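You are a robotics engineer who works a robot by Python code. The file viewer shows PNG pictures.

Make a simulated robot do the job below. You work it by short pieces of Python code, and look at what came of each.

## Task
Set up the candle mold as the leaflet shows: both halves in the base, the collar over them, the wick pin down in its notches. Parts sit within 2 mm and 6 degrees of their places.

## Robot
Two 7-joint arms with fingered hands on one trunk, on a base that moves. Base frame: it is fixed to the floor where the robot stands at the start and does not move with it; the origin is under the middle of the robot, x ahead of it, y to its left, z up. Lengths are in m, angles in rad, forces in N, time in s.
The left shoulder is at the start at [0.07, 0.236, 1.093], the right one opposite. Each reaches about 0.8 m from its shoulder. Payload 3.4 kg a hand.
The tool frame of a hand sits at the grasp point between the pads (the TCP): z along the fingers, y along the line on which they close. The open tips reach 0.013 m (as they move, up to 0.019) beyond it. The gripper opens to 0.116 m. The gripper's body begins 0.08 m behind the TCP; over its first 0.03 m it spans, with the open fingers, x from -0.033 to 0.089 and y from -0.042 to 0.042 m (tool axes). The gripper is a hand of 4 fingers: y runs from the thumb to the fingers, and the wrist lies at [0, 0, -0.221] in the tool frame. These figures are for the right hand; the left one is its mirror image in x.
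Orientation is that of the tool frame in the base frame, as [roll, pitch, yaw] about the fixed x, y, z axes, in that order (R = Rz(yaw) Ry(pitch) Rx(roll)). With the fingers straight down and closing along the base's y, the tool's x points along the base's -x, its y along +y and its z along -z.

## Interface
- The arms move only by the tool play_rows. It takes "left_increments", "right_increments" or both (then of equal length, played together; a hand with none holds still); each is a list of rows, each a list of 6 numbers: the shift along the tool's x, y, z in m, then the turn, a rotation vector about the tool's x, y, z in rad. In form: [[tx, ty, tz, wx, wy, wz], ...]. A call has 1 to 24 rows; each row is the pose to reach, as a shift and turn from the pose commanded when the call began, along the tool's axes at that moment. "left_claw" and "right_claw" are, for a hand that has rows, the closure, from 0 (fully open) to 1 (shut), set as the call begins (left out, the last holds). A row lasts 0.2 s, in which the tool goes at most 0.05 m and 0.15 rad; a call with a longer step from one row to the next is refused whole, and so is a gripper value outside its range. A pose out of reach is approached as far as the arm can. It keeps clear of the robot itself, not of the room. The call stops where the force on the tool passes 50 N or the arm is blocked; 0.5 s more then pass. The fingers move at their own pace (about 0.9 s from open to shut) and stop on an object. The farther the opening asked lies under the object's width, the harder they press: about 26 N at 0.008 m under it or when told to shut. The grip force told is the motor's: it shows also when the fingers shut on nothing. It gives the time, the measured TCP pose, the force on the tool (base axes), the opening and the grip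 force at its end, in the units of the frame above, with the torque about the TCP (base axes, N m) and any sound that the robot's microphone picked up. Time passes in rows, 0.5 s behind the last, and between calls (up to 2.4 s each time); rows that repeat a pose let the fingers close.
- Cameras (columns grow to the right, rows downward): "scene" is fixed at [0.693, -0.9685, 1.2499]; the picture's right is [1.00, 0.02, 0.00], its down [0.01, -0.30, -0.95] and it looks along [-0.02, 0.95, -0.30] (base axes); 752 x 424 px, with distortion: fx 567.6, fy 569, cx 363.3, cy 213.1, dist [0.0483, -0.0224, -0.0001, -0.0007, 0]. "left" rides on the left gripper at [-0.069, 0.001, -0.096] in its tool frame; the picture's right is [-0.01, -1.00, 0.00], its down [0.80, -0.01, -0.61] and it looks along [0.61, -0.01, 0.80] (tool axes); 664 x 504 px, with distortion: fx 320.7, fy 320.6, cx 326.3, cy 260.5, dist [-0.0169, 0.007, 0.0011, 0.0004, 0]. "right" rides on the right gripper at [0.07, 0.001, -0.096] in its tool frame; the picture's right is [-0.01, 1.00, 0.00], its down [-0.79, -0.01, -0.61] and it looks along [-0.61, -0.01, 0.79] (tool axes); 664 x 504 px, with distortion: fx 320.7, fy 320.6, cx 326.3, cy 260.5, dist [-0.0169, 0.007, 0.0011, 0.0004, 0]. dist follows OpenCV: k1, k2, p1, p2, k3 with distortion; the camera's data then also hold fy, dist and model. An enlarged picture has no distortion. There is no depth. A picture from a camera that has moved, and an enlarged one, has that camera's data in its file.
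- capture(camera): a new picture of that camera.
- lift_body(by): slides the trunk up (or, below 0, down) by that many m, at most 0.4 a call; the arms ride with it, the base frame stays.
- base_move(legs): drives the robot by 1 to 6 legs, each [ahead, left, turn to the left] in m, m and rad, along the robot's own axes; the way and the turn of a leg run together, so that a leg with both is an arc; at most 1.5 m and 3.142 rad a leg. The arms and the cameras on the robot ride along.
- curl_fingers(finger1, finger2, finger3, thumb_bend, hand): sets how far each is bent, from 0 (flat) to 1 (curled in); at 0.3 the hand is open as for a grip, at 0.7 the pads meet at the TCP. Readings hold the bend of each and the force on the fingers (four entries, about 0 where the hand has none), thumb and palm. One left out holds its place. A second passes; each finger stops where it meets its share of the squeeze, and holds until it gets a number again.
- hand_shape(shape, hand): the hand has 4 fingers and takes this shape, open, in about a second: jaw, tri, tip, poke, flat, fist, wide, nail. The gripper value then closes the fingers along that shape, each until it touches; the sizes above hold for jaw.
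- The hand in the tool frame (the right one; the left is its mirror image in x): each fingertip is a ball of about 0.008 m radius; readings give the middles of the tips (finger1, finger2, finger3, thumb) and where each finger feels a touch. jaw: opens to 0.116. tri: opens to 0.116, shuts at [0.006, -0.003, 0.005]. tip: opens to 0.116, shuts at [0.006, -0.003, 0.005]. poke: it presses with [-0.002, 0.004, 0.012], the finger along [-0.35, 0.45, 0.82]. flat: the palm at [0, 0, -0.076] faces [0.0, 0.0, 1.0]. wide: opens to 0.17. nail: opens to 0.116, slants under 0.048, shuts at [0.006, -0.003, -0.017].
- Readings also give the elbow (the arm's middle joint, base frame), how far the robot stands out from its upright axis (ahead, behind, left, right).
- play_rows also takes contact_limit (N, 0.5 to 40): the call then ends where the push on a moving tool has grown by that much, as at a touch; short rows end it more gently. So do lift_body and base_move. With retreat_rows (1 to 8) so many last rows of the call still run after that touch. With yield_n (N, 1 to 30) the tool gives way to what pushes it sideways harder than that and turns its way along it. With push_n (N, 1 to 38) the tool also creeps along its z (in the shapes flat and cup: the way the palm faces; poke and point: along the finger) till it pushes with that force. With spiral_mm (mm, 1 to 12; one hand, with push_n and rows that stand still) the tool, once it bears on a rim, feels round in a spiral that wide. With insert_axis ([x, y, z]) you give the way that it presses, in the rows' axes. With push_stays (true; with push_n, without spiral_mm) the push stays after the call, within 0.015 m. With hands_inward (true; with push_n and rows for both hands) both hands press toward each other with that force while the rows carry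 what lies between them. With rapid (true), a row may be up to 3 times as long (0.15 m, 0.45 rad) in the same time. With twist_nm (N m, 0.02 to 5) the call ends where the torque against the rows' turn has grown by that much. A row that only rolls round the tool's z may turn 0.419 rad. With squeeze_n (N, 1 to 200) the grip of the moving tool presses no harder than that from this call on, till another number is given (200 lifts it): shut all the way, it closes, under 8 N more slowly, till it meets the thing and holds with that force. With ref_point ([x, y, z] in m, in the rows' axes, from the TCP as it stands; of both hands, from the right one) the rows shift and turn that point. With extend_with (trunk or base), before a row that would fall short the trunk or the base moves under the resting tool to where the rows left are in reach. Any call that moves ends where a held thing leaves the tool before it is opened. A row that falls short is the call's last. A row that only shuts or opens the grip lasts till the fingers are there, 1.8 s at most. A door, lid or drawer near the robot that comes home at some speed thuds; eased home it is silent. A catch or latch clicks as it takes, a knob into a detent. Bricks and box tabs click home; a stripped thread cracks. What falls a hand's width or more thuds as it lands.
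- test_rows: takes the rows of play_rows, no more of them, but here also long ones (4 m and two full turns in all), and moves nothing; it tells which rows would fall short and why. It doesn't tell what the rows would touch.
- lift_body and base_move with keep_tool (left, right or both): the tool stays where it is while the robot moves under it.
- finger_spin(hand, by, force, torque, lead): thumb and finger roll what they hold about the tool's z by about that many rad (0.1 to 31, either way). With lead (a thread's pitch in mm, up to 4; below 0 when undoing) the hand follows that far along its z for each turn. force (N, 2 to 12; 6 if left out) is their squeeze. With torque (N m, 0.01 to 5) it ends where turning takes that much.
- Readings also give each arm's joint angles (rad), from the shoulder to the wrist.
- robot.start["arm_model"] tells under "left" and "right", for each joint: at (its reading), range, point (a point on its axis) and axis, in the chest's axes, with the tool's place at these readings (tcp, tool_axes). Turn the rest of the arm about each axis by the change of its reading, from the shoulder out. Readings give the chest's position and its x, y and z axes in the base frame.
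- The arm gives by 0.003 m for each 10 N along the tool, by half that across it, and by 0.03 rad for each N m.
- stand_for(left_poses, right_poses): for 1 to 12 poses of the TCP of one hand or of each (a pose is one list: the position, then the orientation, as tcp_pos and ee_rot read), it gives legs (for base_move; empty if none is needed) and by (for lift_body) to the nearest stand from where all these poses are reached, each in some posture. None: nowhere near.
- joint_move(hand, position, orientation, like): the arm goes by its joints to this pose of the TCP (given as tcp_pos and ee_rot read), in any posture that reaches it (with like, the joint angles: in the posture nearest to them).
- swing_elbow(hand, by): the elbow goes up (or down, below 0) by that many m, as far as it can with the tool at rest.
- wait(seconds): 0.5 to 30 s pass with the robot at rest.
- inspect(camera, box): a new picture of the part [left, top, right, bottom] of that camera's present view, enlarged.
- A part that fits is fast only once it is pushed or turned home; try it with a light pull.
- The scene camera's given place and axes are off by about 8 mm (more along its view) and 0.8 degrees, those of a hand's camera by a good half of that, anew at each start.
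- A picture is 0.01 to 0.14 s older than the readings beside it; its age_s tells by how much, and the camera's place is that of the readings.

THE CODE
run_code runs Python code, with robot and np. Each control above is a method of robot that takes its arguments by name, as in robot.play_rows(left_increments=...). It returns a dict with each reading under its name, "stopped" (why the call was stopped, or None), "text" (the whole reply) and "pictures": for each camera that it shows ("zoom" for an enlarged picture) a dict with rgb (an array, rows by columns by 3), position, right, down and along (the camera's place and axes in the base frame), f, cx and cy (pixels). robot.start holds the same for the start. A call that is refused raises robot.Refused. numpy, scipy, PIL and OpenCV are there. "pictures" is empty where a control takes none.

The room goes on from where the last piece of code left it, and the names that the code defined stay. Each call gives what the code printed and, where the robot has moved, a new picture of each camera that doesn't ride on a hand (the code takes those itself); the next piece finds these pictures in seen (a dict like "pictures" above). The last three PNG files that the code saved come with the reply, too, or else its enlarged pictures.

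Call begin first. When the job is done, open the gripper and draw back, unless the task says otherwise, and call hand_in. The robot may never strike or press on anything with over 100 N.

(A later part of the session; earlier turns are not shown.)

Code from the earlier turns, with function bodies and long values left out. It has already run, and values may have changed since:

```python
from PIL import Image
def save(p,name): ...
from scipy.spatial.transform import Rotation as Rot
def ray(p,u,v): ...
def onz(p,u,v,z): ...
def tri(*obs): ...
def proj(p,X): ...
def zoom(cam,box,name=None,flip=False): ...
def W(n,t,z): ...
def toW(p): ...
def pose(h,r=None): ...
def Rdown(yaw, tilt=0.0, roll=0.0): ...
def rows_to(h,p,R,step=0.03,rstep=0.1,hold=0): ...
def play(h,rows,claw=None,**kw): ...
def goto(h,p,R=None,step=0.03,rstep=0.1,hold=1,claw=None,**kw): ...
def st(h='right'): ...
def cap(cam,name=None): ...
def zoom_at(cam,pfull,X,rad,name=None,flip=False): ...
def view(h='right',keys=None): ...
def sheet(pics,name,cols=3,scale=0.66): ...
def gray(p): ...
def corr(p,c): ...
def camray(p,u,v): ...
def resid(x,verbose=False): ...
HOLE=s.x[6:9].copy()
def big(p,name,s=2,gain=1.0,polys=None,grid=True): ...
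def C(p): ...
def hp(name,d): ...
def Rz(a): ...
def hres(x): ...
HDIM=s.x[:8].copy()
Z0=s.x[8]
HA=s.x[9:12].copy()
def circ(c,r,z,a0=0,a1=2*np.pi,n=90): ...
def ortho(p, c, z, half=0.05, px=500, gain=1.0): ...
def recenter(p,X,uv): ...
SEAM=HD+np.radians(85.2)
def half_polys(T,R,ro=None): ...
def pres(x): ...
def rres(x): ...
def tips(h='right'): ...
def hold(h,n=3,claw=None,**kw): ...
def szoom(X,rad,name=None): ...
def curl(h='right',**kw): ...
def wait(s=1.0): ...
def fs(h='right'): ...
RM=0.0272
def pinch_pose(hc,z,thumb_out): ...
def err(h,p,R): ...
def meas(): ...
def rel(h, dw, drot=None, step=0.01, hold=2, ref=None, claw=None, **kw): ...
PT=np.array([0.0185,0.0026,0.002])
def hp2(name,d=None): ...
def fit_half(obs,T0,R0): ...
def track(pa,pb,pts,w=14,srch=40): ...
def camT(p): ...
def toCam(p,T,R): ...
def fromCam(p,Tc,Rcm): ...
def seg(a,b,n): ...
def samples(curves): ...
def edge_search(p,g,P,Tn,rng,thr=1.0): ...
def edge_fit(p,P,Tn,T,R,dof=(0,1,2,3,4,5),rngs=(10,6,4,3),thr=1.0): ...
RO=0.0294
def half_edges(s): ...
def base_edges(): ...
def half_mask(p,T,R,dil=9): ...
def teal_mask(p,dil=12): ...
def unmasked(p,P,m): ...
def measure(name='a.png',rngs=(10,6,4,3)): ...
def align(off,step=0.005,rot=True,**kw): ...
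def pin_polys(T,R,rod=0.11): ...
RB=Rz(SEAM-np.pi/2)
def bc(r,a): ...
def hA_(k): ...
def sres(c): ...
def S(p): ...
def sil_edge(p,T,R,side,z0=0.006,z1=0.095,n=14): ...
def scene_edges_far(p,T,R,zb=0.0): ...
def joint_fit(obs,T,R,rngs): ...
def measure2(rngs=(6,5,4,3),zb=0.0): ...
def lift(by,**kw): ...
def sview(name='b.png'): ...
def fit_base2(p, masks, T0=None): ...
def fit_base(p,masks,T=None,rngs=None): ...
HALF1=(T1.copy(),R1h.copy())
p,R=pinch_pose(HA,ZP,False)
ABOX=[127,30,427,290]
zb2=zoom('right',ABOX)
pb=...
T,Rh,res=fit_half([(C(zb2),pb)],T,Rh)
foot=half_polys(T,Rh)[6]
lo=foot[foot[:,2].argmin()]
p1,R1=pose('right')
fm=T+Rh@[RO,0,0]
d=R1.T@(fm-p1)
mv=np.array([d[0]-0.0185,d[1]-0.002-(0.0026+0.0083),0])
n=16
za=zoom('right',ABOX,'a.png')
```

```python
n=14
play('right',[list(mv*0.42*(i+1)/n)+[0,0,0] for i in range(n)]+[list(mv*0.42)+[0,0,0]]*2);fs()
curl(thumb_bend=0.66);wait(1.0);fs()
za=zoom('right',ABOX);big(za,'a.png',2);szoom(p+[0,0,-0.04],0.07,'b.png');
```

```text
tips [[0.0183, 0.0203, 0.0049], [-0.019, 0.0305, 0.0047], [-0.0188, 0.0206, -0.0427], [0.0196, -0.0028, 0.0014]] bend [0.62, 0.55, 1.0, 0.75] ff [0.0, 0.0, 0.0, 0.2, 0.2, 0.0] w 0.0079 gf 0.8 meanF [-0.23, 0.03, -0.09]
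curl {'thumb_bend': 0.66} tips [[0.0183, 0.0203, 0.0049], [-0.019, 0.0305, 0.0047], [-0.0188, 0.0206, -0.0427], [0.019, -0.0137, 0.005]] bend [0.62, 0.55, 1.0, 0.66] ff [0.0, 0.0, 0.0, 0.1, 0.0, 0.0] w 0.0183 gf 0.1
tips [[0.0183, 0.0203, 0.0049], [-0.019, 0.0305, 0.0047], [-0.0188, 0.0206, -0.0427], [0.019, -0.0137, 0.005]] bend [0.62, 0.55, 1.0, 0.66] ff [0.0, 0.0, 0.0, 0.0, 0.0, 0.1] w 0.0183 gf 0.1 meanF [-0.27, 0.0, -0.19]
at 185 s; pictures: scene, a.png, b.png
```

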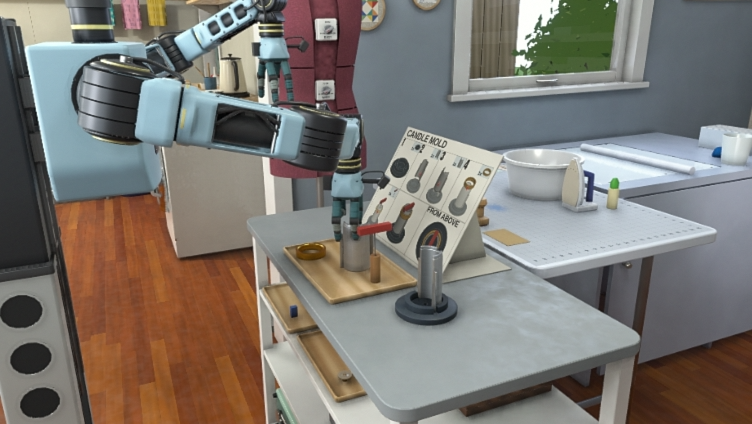

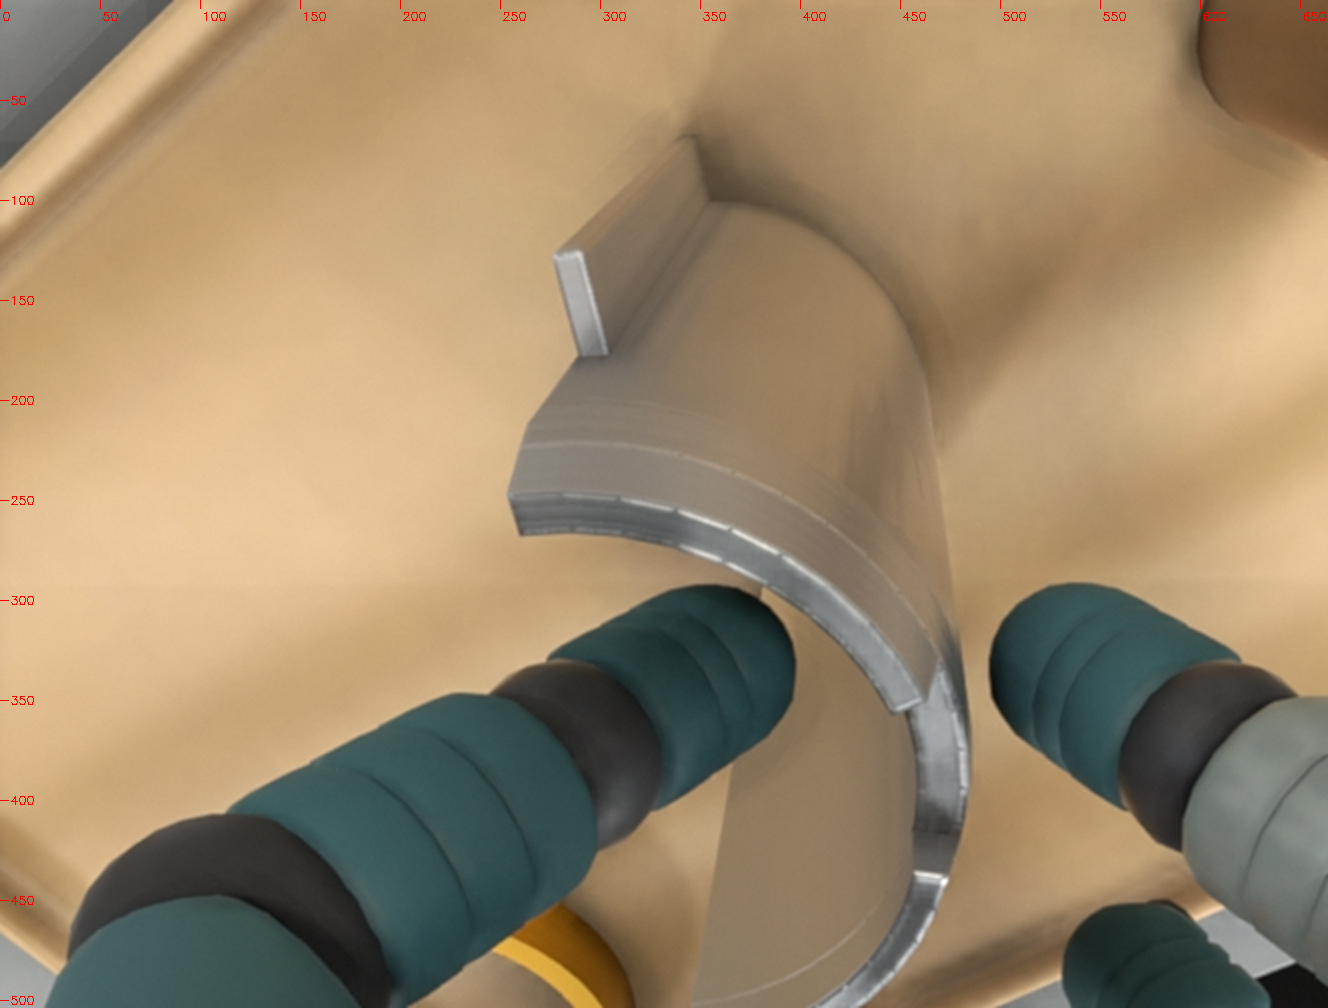

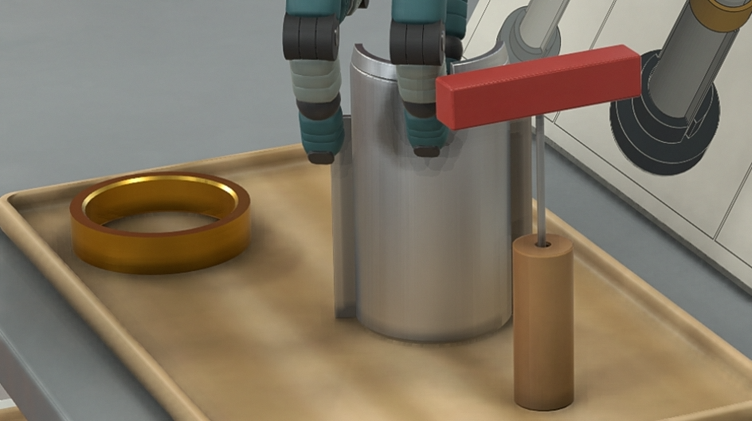

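```python
pb={'ti+':(260,267),'to+':(254,246),'fs+':(277,127),'fb+':(291,125),'rt+':(304,177),'bb+':(348,68),'rb+':(355,101),'ni+':(446,356),'no+':(461,351),'ni-':(457,436),'no-':(474,438)}
pz=C(za);T,Rh,res=fit_half([(pz,pb)],T,Rz(HA[2]));print(np.round(res,1))
T,Rh,q=edge_fit(pz,*half_edges(1),T,Rh,rngs=(4,3));print(q,np.degrees(Rot.from_matrix(Rz(HA[2]).T@Rh).as_rotvec()))
Mft=np.array([[0,1,0],[1,0,0],[0,0,-1.]])
def wall_report(T,Rh,depth=0.018):
    p1,R1=pose('right');w=R1.T@(T+Rh@[RM,0,HDIM[5]-depth]-p1);rv=Rot.from_matrix(R1.T@Rh@Mft.T).as_rotvec()
    print('wall in tool - PT (mm)',(w-PT)*1000,'turn deg',np.degrees(rv));return w,rv
w,rv=wall_report(T,Rh);Th,Rhh=T.copy(),Rh.copy()
curl(finger1=0.64,thumb_bend=0.64)
d=w-PT;play('right',[list(d*k)+[0,0,rv[2]*k] for k in (0.25,0.5,0.75,1,1,1)],ref_point=list(PT),contact_limit=2.5);wait(0.5);fs()
def refit_standing(T,Rh):
    pz=C(zoom('right',ABOX));T,Rh,q=edge_fit(pz,*half_edges(1),T,Rh,dof=(0,1),rngs=(14,10,6));T,Rh,q=edge_fit(pz,*half_edges(1),T,Rh,rngs=(6,4,3));print(q)
    big(pz,'a.png',2,polys=half_polys(T,Rh));return T,Rh,pz
T,Rh,pz=refit_standing(T,Rh);w,rv=wall_report(T,Rh)
zoom('right',[257,130,397,236],'b.png');
```

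```text
[ 0.3 -1.5  0.3  0.3 -0.1  0.2 -0.7  0.2 -0.6  1.2  0.6 -1.1 -0.   0.5 -0.8 -1.9  2.8  1.  -0.3  2.4 -0.4 -1.3]
(0.44, 105, 122) [0.1768 0.145  6.878 ]
wall in tool - PT (mm) [ 0.7973  5.943  -2.284 ] turn deg [-0.0675  0.2792 -6.7897]
curl {'finger1': 0.64, 'thumb_bend': 0.64} tips [[0.0185, 0.0164, 0.005], [-0.019, 0.0305, 0.0047], [-0.0188, 0.0206, -0.0427], [0.0196, -0.0169, 0.005]] bend [0.64, 0.55, 1.0, 0.64] ff [0.2, 0.0, 0.0, 0.0, 0.1, 0.1] w 0.0191 gf 0.0
tips [[0.0185, 0.0164, 0.005], [-0.019, 0.0305, 0.0047], [-0.0188, 0.0206, -0.0427], [0.0196, -0.0169, 0.005]] bend [0.64, 0.55, 1.0, 0.64] ff [0.1, 0.0, 0.1, 0.0, 0.0, 0.0] w 0.0187 gf 0.1 meanF [-0.17, -0.43, 0.19]
(0.48, 107, 122)
wall in tool - PT (mm) [-2.1484 -0.9715 -0.2506] turn deg [ 0.2585  0.2955 -0.4827]
at 188 s; pictures: scene, a.png, b.png
```

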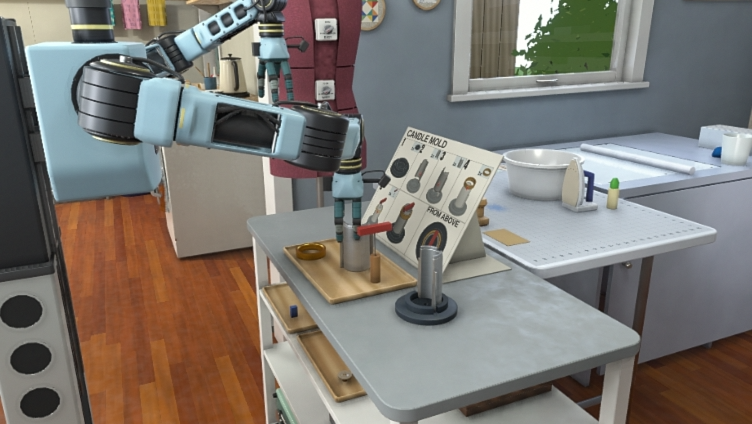

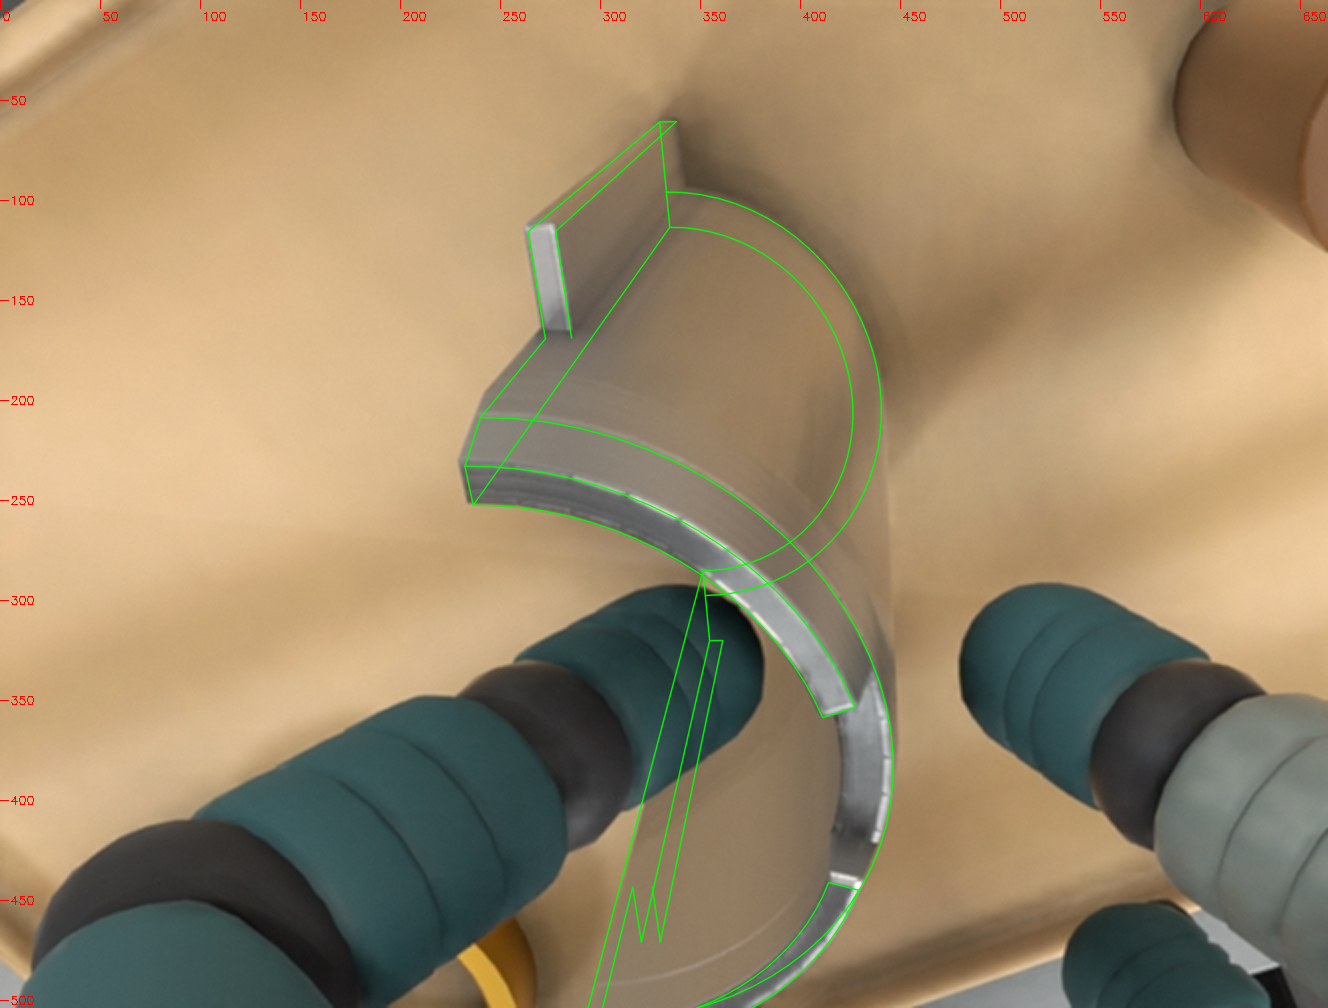

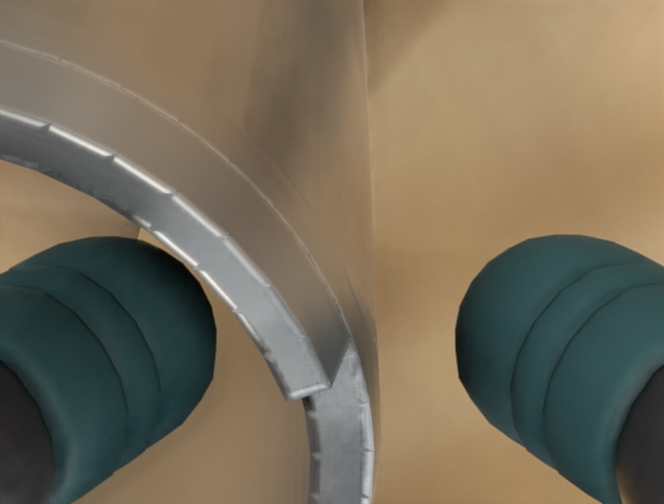

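```python
play('right',[[-0.0018,0.0003,0,0,0,0]]*3)
T,Rh,pz=refit_standing(T,Rh);w,rv=wall_report(T,Rh)
pics=[pz]
for b in (0.67,0.685,0.70,0.71,0.72,0.73):
    r=curl(finger1=b,thumb_bend=b)
    ff=r['right_finger forces'];bd=r['right_bend']
    if abs(bd[0]-bd[3])>0.05 or min(ff[0],ff[4])>7.5: break
wait(1.0);fs();pics.append(zoom('right',ABOX));sheet(pics,'a.png',2,1.0)
```

```text
(0.49, 111, 122)
wall in tool - PT (mm) [-1.506   0.212   1.1592] turn deg [ 0.1561  0.3248 -0.4716]
curl {'finger1': 0.67, 'thumb_bend': 0.67} tips [[0.0188, 0.0121, 0.0057], [-0.019, 0.0305, 0.0047], [-0.0188, 0.0206, -0.0427], [0.0187, -0.0129, 0.0054]] bend [0.67, 0.55, 1.0, 0.67] ff [0.0, 0.0, 0.1, 0.0, 0.0, 0.1] w 0.0102 gf 0.1
curl {'finger1': 0.685, 'thumb_bend': 0.685} tips [[0.0191, 0.0111, 0.0058], [-0.019, 0.0305, 0.0047], [-0.0188, 0.0206, -0.0427], [0.0182, -0.011, 0.0045]] bend [0.68, 0.55, 1.0, 0.68] ff [0.1, 0.0, 0.0, 0.0, 0.0, 0.0] w 0.0066 gf 0.0
curl {'finger1': 0.7, 'thumb_bend': 0.7} tips [[0.019, 0.0076, 0.0049], [-0.019, 0.0305, 0.0047], [-0.0188, 0.0206, -0.0427], [0.019, -0.0076, 0.0056]] bend [0.7, 0.55, 1.0, 0.7] ff [4.0, 0.0, 0.1, 0.1, 3.9, 0.1] w 0.0018 gf 4.0
curl {'finger1': 0.71, 'thumb_bend': 0.71} tips [[0.0191, 0.0094, 0.0045], [-0.019, 0.0305, 0.0047], [-0.0188, 0.0206, -0.0427], [0.0192, -0.0068, 0.0036]] bend [0.7, 0.55, 1.0, 0.71] ff [7.6, 0.1, 0.0, 0.0, 7.7, 0.1] w 0.0008 gf 8.2
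tips [[0.0191, 0.0094, 0.0045], [-0.019, 0.0305, 0.0047], [-0.0188, 0.0206, -0.0427], [0.0192, -0.0068, 0.0036]] bend [0.7, 0.55, 1.0, 0.71] ff [7.6, 0.0, 0.0, 0.1, 7.7, 0.0] w 0.0008 gf 7.2 meanF [0.21, 0.32, 0.15]
at 193 s; pictures: scene, a.png
```

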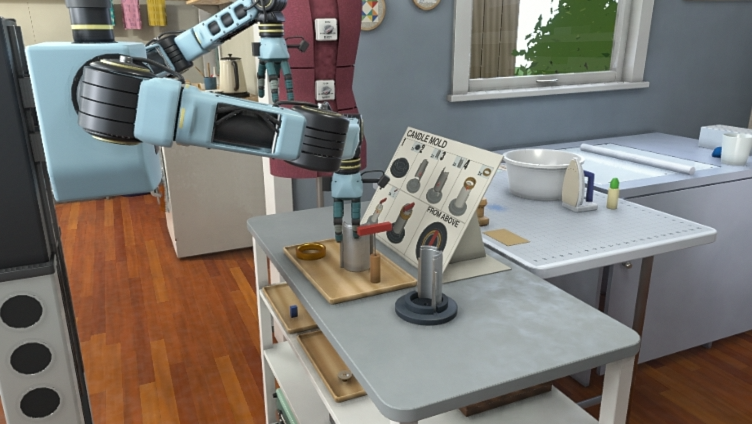

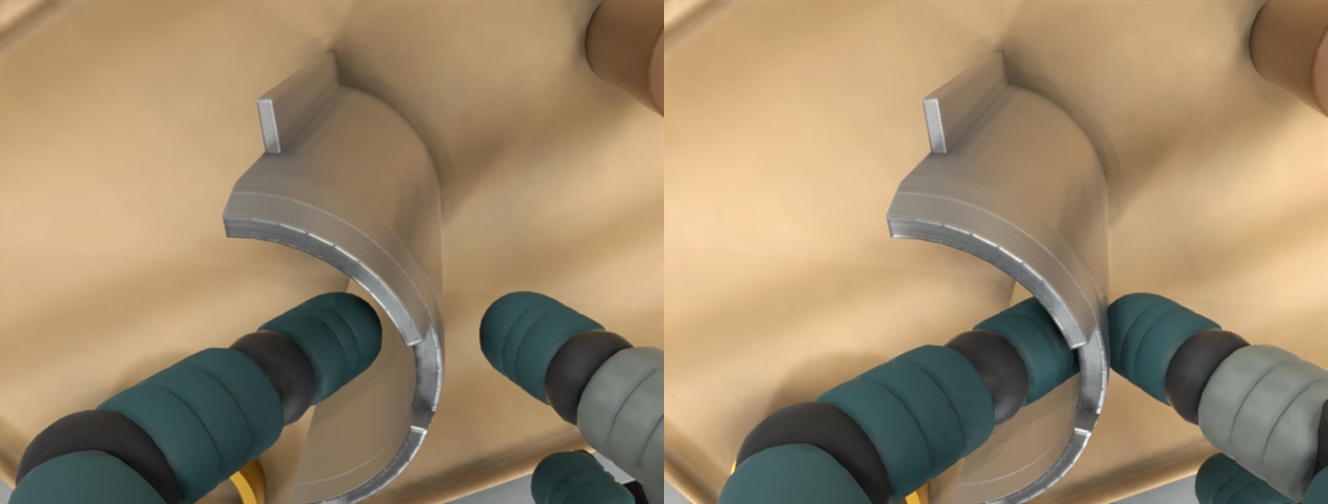

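```python
curl(finger1=0.72,thumb_bend=0.72)
pics=[]
rel('right',[0,0,0.007],step=0.002);wait(1.0);fs();pics.append(zoom('right',ABOX))
wait(5.0);fs();pics.append(zoom('right',ABOX));sheet(pics,'a.png',2,1.0)
szoom(p+[0,0,-0.04],0.07,'b.png');
```

```text
curl {'finger1': 0.72, 'thumb_bend': 0.72} tips [[0.0191, 0.0094, 0.0045], [-0.019, 0.0305, 0.0047], [-0.0188, 0.0206, -0.0427], [0.0188, -0.006, 0.004]] bend [0.69, 0.55, 1.0, 0.71] ff [9.8, 0.0, 0.0, 0.0, 9.8, 0.0] w 0.0 gf 10.0
tips [[0.0191, 0.0094, 0.0045], [-0.019, 0.0305, 0.0047], [-0.0188, 0.0206, -0.0427], [0.0188, -0.006, 0.004]] bend [0.69, 0.55, 1.0, 0.71] ff [9.8, 0.0, 0.0, 0.0, 9.9, 0.0] w 0.0 gf 9.9 meanF [-0.02, -0.09, -1.4]
tips [[0.0191, 0.0094, 0.0045], [-0.019, 0.0305, 0.0047], [-0.0188, 0.0206, -0.0427], [0.0188, -0.006, 0.004]] bend [0.69, 0.55, 1.0, 0.71] ff [9.8, 0.0, 0.1, 0.0, 9.9, 0.0] w 0.0 gf 9.8 meanF [0.06, 0.15, -1.5]
at 201 s; pictures: scene, a.png, b.png
```

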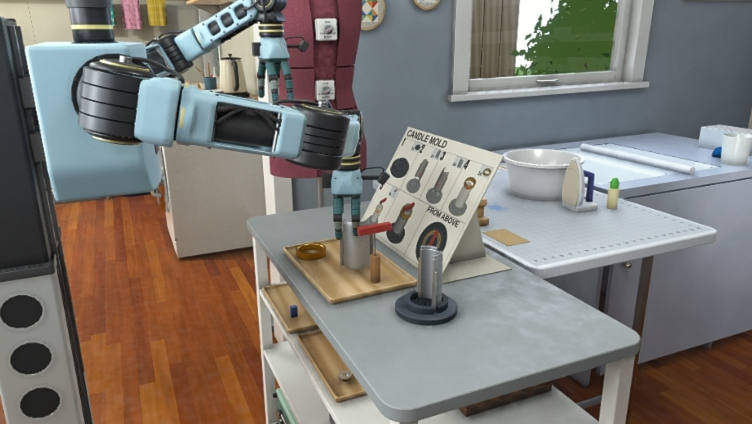

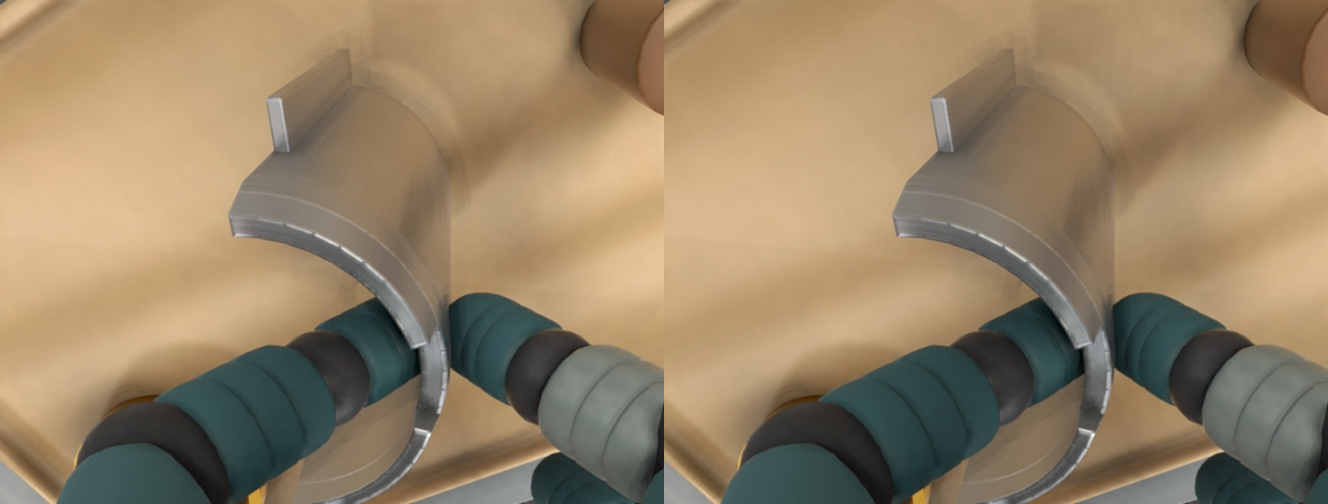

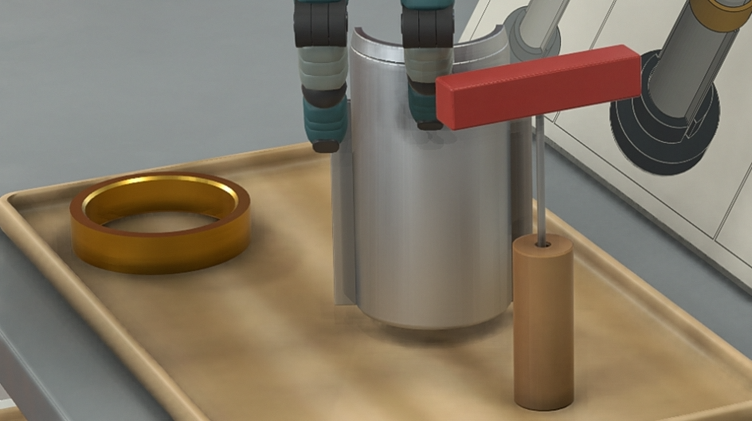

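```python
pz=C(pics[-1]);T0,Rh0=T+[0,0,0.007],Rh
T,Rh,q=edge_fit(pz,*half_edges(1),T0,Rh0,dof=(0,1),rngs=(14,10,6));T,Rh,q=edge_fit(pz,*half_edges(1),T,Rh,rngs=(10,6,4,3));print(q,np.degrees(Rot.from_matrix(Rh@Rh0.T).as_rotvec()))
HBOX=[127,30,437,310]
HELD=dict(pose=toCam(pz,T,Rh),s=1,tgt=SEAM+np.pi/2,others=[HALF1])
p1,R1=pose('right');Tt_,Rt_=R1.T@(T-p1),R1.T@Rh
def tool_for(Tw,Rw): Rr=Rw@Rt_.T; return Tw-Rr@Tt_,Rr
RB2=Rz(SEAM+np.pi/2)
rel('right',[0,0,0.16],step=0.012);fs()
pp,RR=tool_for(HOLE+RB2@[0.025,0,0.155],RB2);print(toW(pp))
goto('right',pp,RR,0.012,0.05);st();fs()
pp,RR=tool_for(HOLE+RB2@[0.025,0,0.04],RB2)
goto('right',pp,RR,0.01,0.05,hold=3,contact_limit=3);wait(1.0);st();fs()
p=C(zoom('right',HBOX));T,Rh=fromCam(p,*HELD['pose'])
big(p,'a.png',2,1.3,polys=half_polys(T,Rh)+half_polys(*HALF1)+[c@RB.T+HOLE for c in base_edges()])
ps=S(szoom(HOLE+[0,0,0.065],0.09));big(ps,'b.png',2,1.3)
```

```text
(0.63, 108, 122) [-1.3979 -0.474  -0.3492]
tips [[0.0191, 0.0094, 0.0045], [-0.019, 0.0305, 0.0047], [-0.0188, 0.0206, -0.0427], [0.0188, -0.006, 0.004]] bend [0.69, 0.55, 1.0, 0.71] ff [9.8, 0.0, 0.0, 0.1, 9.9, 0.0] w 0.0 gf 10.1 meanF [0.14, 0.14, -1.21]
[ 0.6802 -0.2962  1.0039]
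right W [ 0.6805 -0.2971  1.0028] pos [0.7423, 0.0203, 1.0028] rot [-3.12, 0.01, -1.218] F [0.3, 0.6, -1.3] T [0.03, 0.02, 0.0] w 0.0 gf 10.1 q [1.522, 0.759, -1.328, 1.611, -1.613, 1.761, 0.929]
tips [[0.0191, 0.0094, 0.0045], [-0.019, 0.0305, 0.0047], [-0.0188, 0.0206, -0.0427], [0.0188, -0.006, 0.004]] bend [0.69, 0.55, 1.0, 0.71] ff [9.9, 0.0, 0.0, 0.0, 10.0, 0.0] w 0.0 gf 10.1 meanF None
right W [ 0.679  -0.2952  0.8893] pos [0.7401, 0.0214, 0.8893] rot [-3.118, 0.018, -1.217] F [0.8, 0.2, -0.3] T [0.02, 0.02, 0.04] w 0.0 gf 9.6 q [1.326, 0.775, -1.415, 1.625, -1.754, 1.534, 0.923]
tips [[0.0191, 0.0094, 0.0045], [-0.019, 0.0305, 0.0047], [-0.0188, 0.0206, -0.0427], [0.0188, -0.006, 0.004]] bend [0.69, 0.55, 1.0, 0.71] ff [9.9, 0.1, 0.0, 0.1, 10.0, 0.0] w 0.0 gf 9.6 meanF [0.18, 0.15, -1.07]
at 218 s; pictures: scene, a.png, b.png
```

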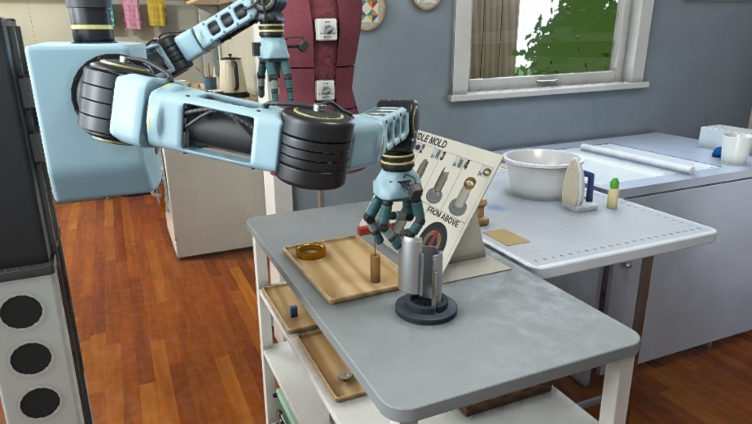

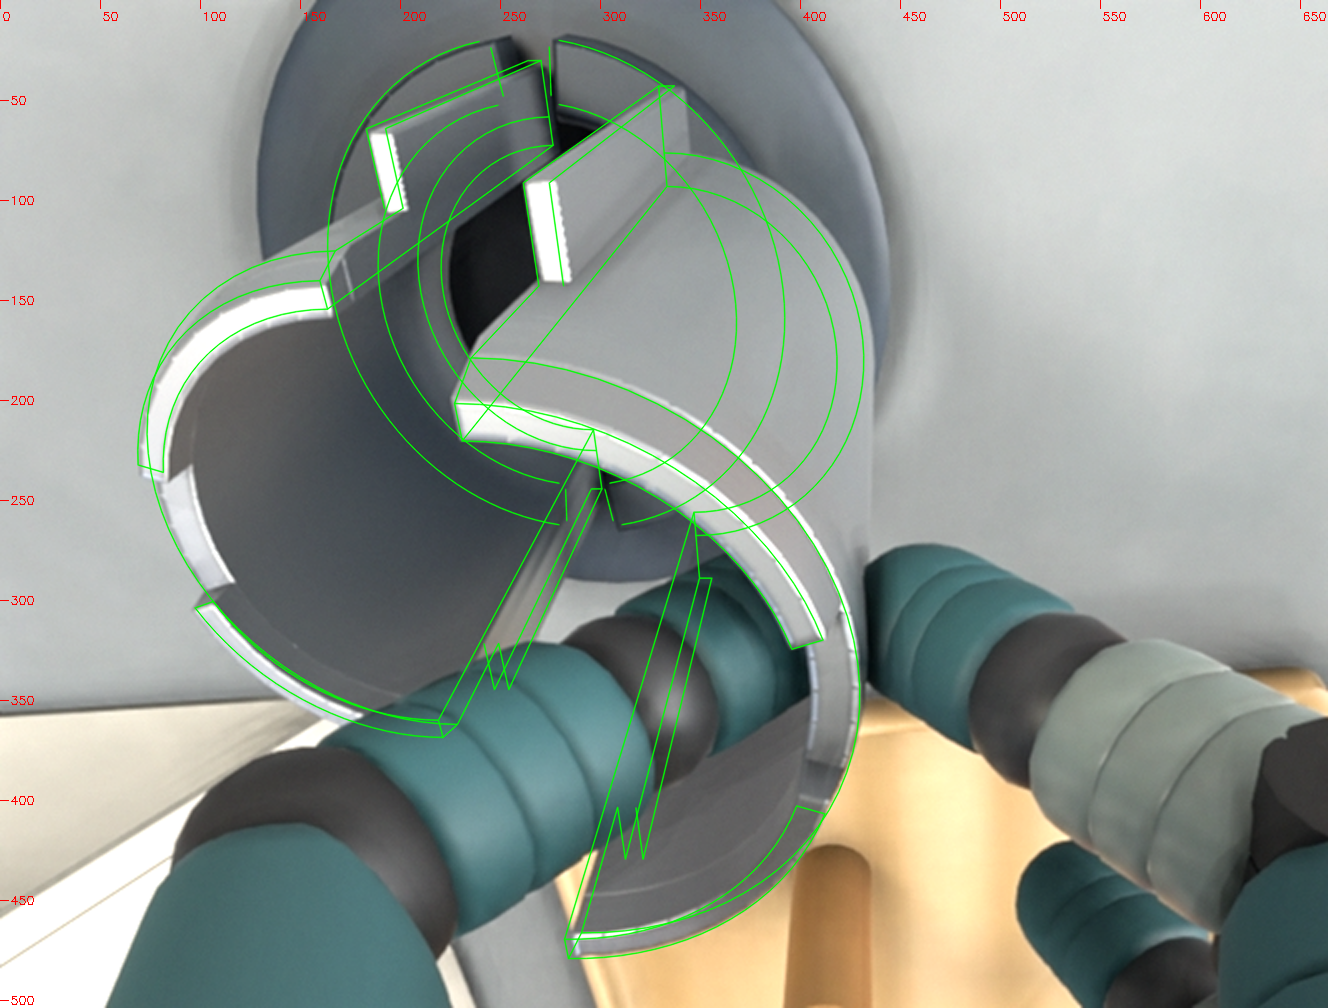

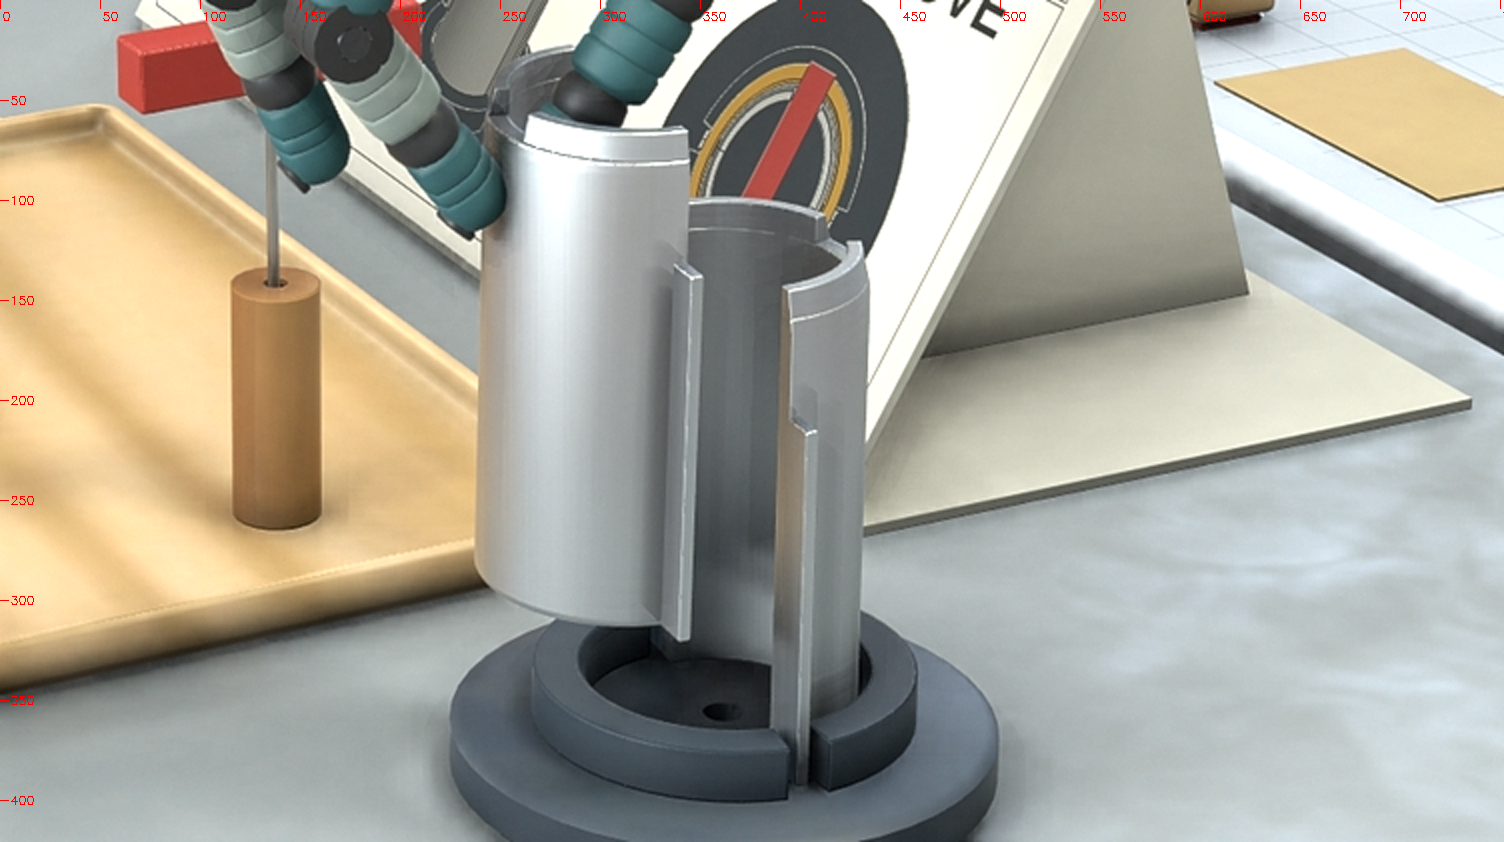

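```python
def scene_edges_near(p,T,R,zb=0.0):
    ri,rt,rf,ft,fh,H,nw,nd=HDIM;d=np.radians
    cs=[seg([0,rf,zb],[0,rf,fh],12),seg([ft,rf,zb],[ft,rf,fh],12),sil_edge(p,T,R,-1,0.006+zb,0.085),circ((0,0),rt,H,d(30),d(85),10),seg([0,rt,H-0.002],[0,RO,fh+0.004],5),seg([0,rf,fh],[0,RO,fh],4)]
    if zb==0: cs.append(circ((0,0),RO,0,d(15),d(80),10))
    return samples(cs)
def locate_cam(p,Th,Rh_):
    # shift of the fixed assembly (base and first half) as this picture sees it
    m=half_mask(p,Th,Rh_,10)+teal_mask(p)
    Tb,Rb,qb=fit_base(p,[m,half_mask(p,*HALF1,10)])
    P1,T1n=samples(base_edges());P1=P1@RB.T;T1n=T1n@RB.T;k=unmasked(p,P1+Tb,m+half_mask(p,HALF1[0]+Tb-HOLE,HALF1[1],8));P1,T1n=P1[k],T1n[k]
    P2,T2n=half_edges(-1);k=(P2[:,2]>0.078)&(P2[:,1]<0);P2=P2[k]@HALF1[1].T+HALF1[0]-HOLE;T2n=T2n[k]@HALF1[1].T;k=unmasked(p,P2+Tb,m);P2,T2n=P2[k],T2n[k]
    T,_,q=edge_fit(p,np.vstack([P1,P2]),np.vstack([T1n,T2n]),Tb,np.eye(3),dof=(0,1,2),rngs=(6,4,3),thr=0.7)
    return T,q
def measure3(rngs=(6,5,4,3),zb=0.0):
    p=C(zoom('right',HBOX));ps=S(szoom(HOLE+[0,0,0.06],0.085))
    T,R=fromCam(p,*HELD['pose']);P,Tn=half_edges(1)
    Tb,qb=locate_cam(p,T,R)
    p['position']=p['position']-(Tb-HOLE);T,R=fromCam(p,*HELD['pose'])
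    if zb>0: k=P[:,2]>zb;P,Tn=P[k],Tn[k]
    T,R,q=joint_fit([(p,P,Tn,1),(ps,*scene_edges_near(ps,T,R,zb),0.8)],T,R,rngs);HELD['pose']=toCam(p,T,R)
    Rt=Rz(HELD['tgt']);rv=Rot.from_matrix(Rt.T@R).as_rotvec()
    print('half rel socket (X,Y,Z mm)',np.round(Rt.T@(T-HOLE)*1000,2),'rot deg',np.round(np.degrees(rv),2),q,'base shift',np.round(toW(Tb-HOLE)*1000,2),qb)
    polys=half_polys(T,R)+[c@RB.T+HOLE for c in base_edges()]+half_polys(*HALF1)[3:6]
    big(p,'a.png',2,1.3,polys=polys);im=big(ps,None,3,1.3,polys=polys,grid=False);raw=big(ps,None,3,1.3,grid=False)
    Image.fromarray(np.hstack([im[:,700:1450],raw[:,700:1450]])).save('b.png')
    HELD.update(T=T+(Tb-HOLE),R=R,Tb=Tb,p=p,ps=ps);return T,R
def align2(off,tilt=0.0,step=0.004,**kw):
    Rt=Rz(HELD['tgt']);T,R,Tb=HELD['T'],HELD['R'],HELD['Tb'];Rg=Rt@Rot.from_euler('y',np.radians(tilt)).as_matrix()
    return rel('right',Tb+Rt@np.array(off)-T,Rot.from_matrix(Rg@R.T).as_rotvec(),step=step,ref=T,**kw)
measure3(rngs=(10,7,5,4,3))
align2([0.005,0,0.019],0.8,contact_limit=2.5);wait(1.0);fs()
measure3();
```

```text
half rel socket (X,Y,Z mm) [27.1  -0.13 40.16] rot deg [ 0.08 -0.63  0.52] 0.52 base shift [-0.68  0.65  0.63] (0.02, 74, 74)
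tips [[0.0191, 0.0094, 0.0045], [-0.019, 0.0305, 0.0047], [-0.0188, 0.0206, -0.0427], [0.0188, -0.006, 0.004]] bend [0.69, 0.55, 1.0, 0.71] ff [9.7, 0.0, 0.0, 0.1, 10.0, 0.0] w 0.0 gf 9.8 meanF [-0.07, 0.2, -1.16]
half rel socket (X,Y,Z mm) [ 4.05  0.86 18.59] rot deg [0.21 0.35 0.12] 0.55 base shift [-1.33 -0.42  1.08] (0.45, 80, 80)
at 221 s; pictures: scene, a.png, b.png
```

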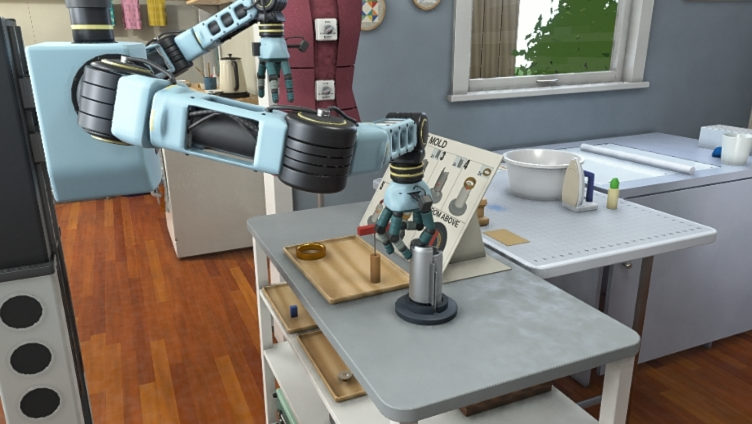

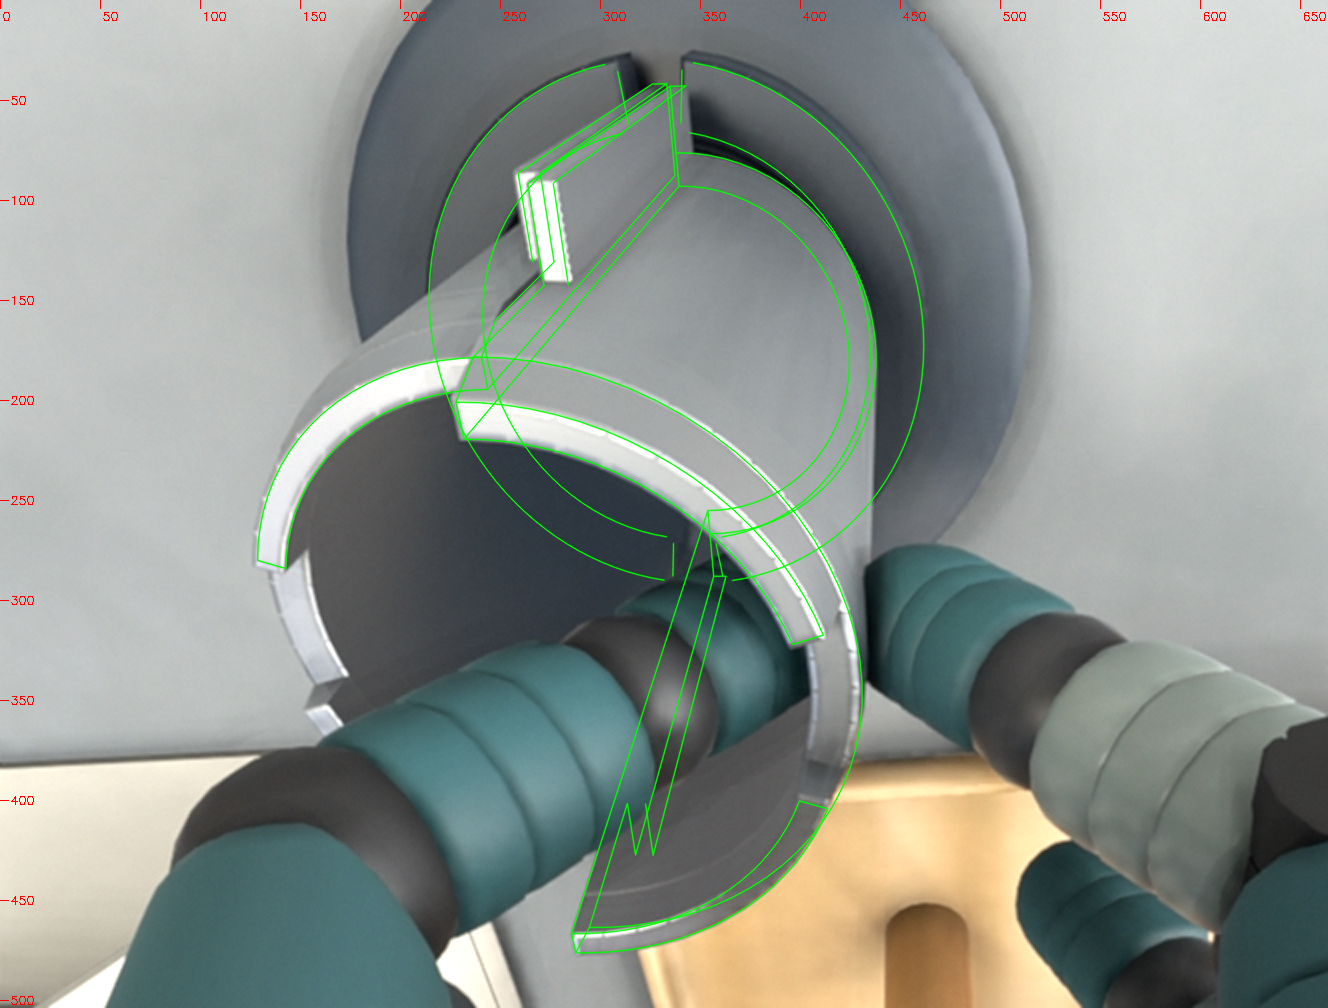

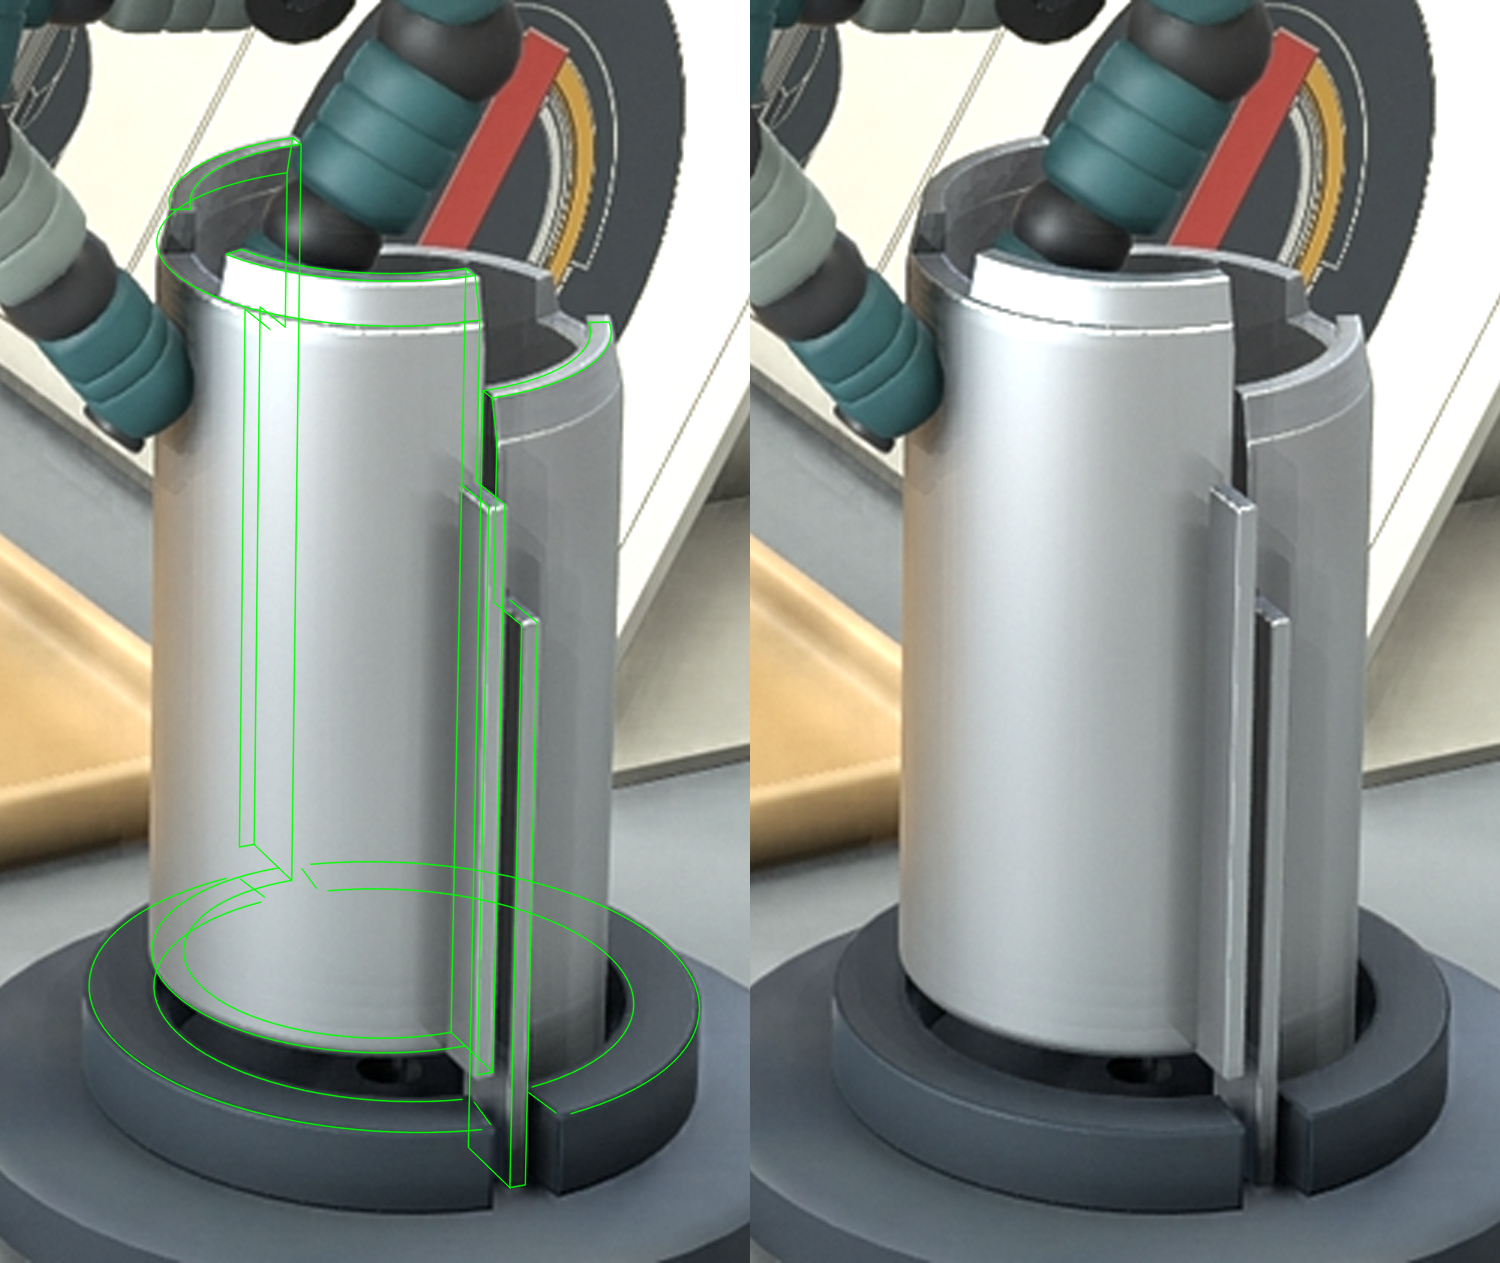

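```python
align2([0.0006,0,0.0155],0.9,step=0.0012,contact_limit=2.5);wait(0.8);fs()
measure3(rngs=(4,3,3));
```

```text
tips [[0.0191, 0.0094, 0.0045], [-0.019, 0.0305, 0.0047], [-0.0188, 0.0206, -0.0427], [0.0188, -0.006, 0.004]] bend [0.69, 0.55, 1.0, 0.71] ff [9.8, 0.1, 0.1, 0.0, 10.0, 0.0] w 0.0 gf 10.0 meanF [-0.03, 0.07, -1.32]
half rel socket (X,Y,Z mm) [ 1.64 -0.43 15.44] rot deg [-0.2   0.55 -0.17] 0.4 base shift [-0.22 -0.66  0.66] (0.46, 87, 88)
at 223 s; pictures: scene, a.png, b.png
```

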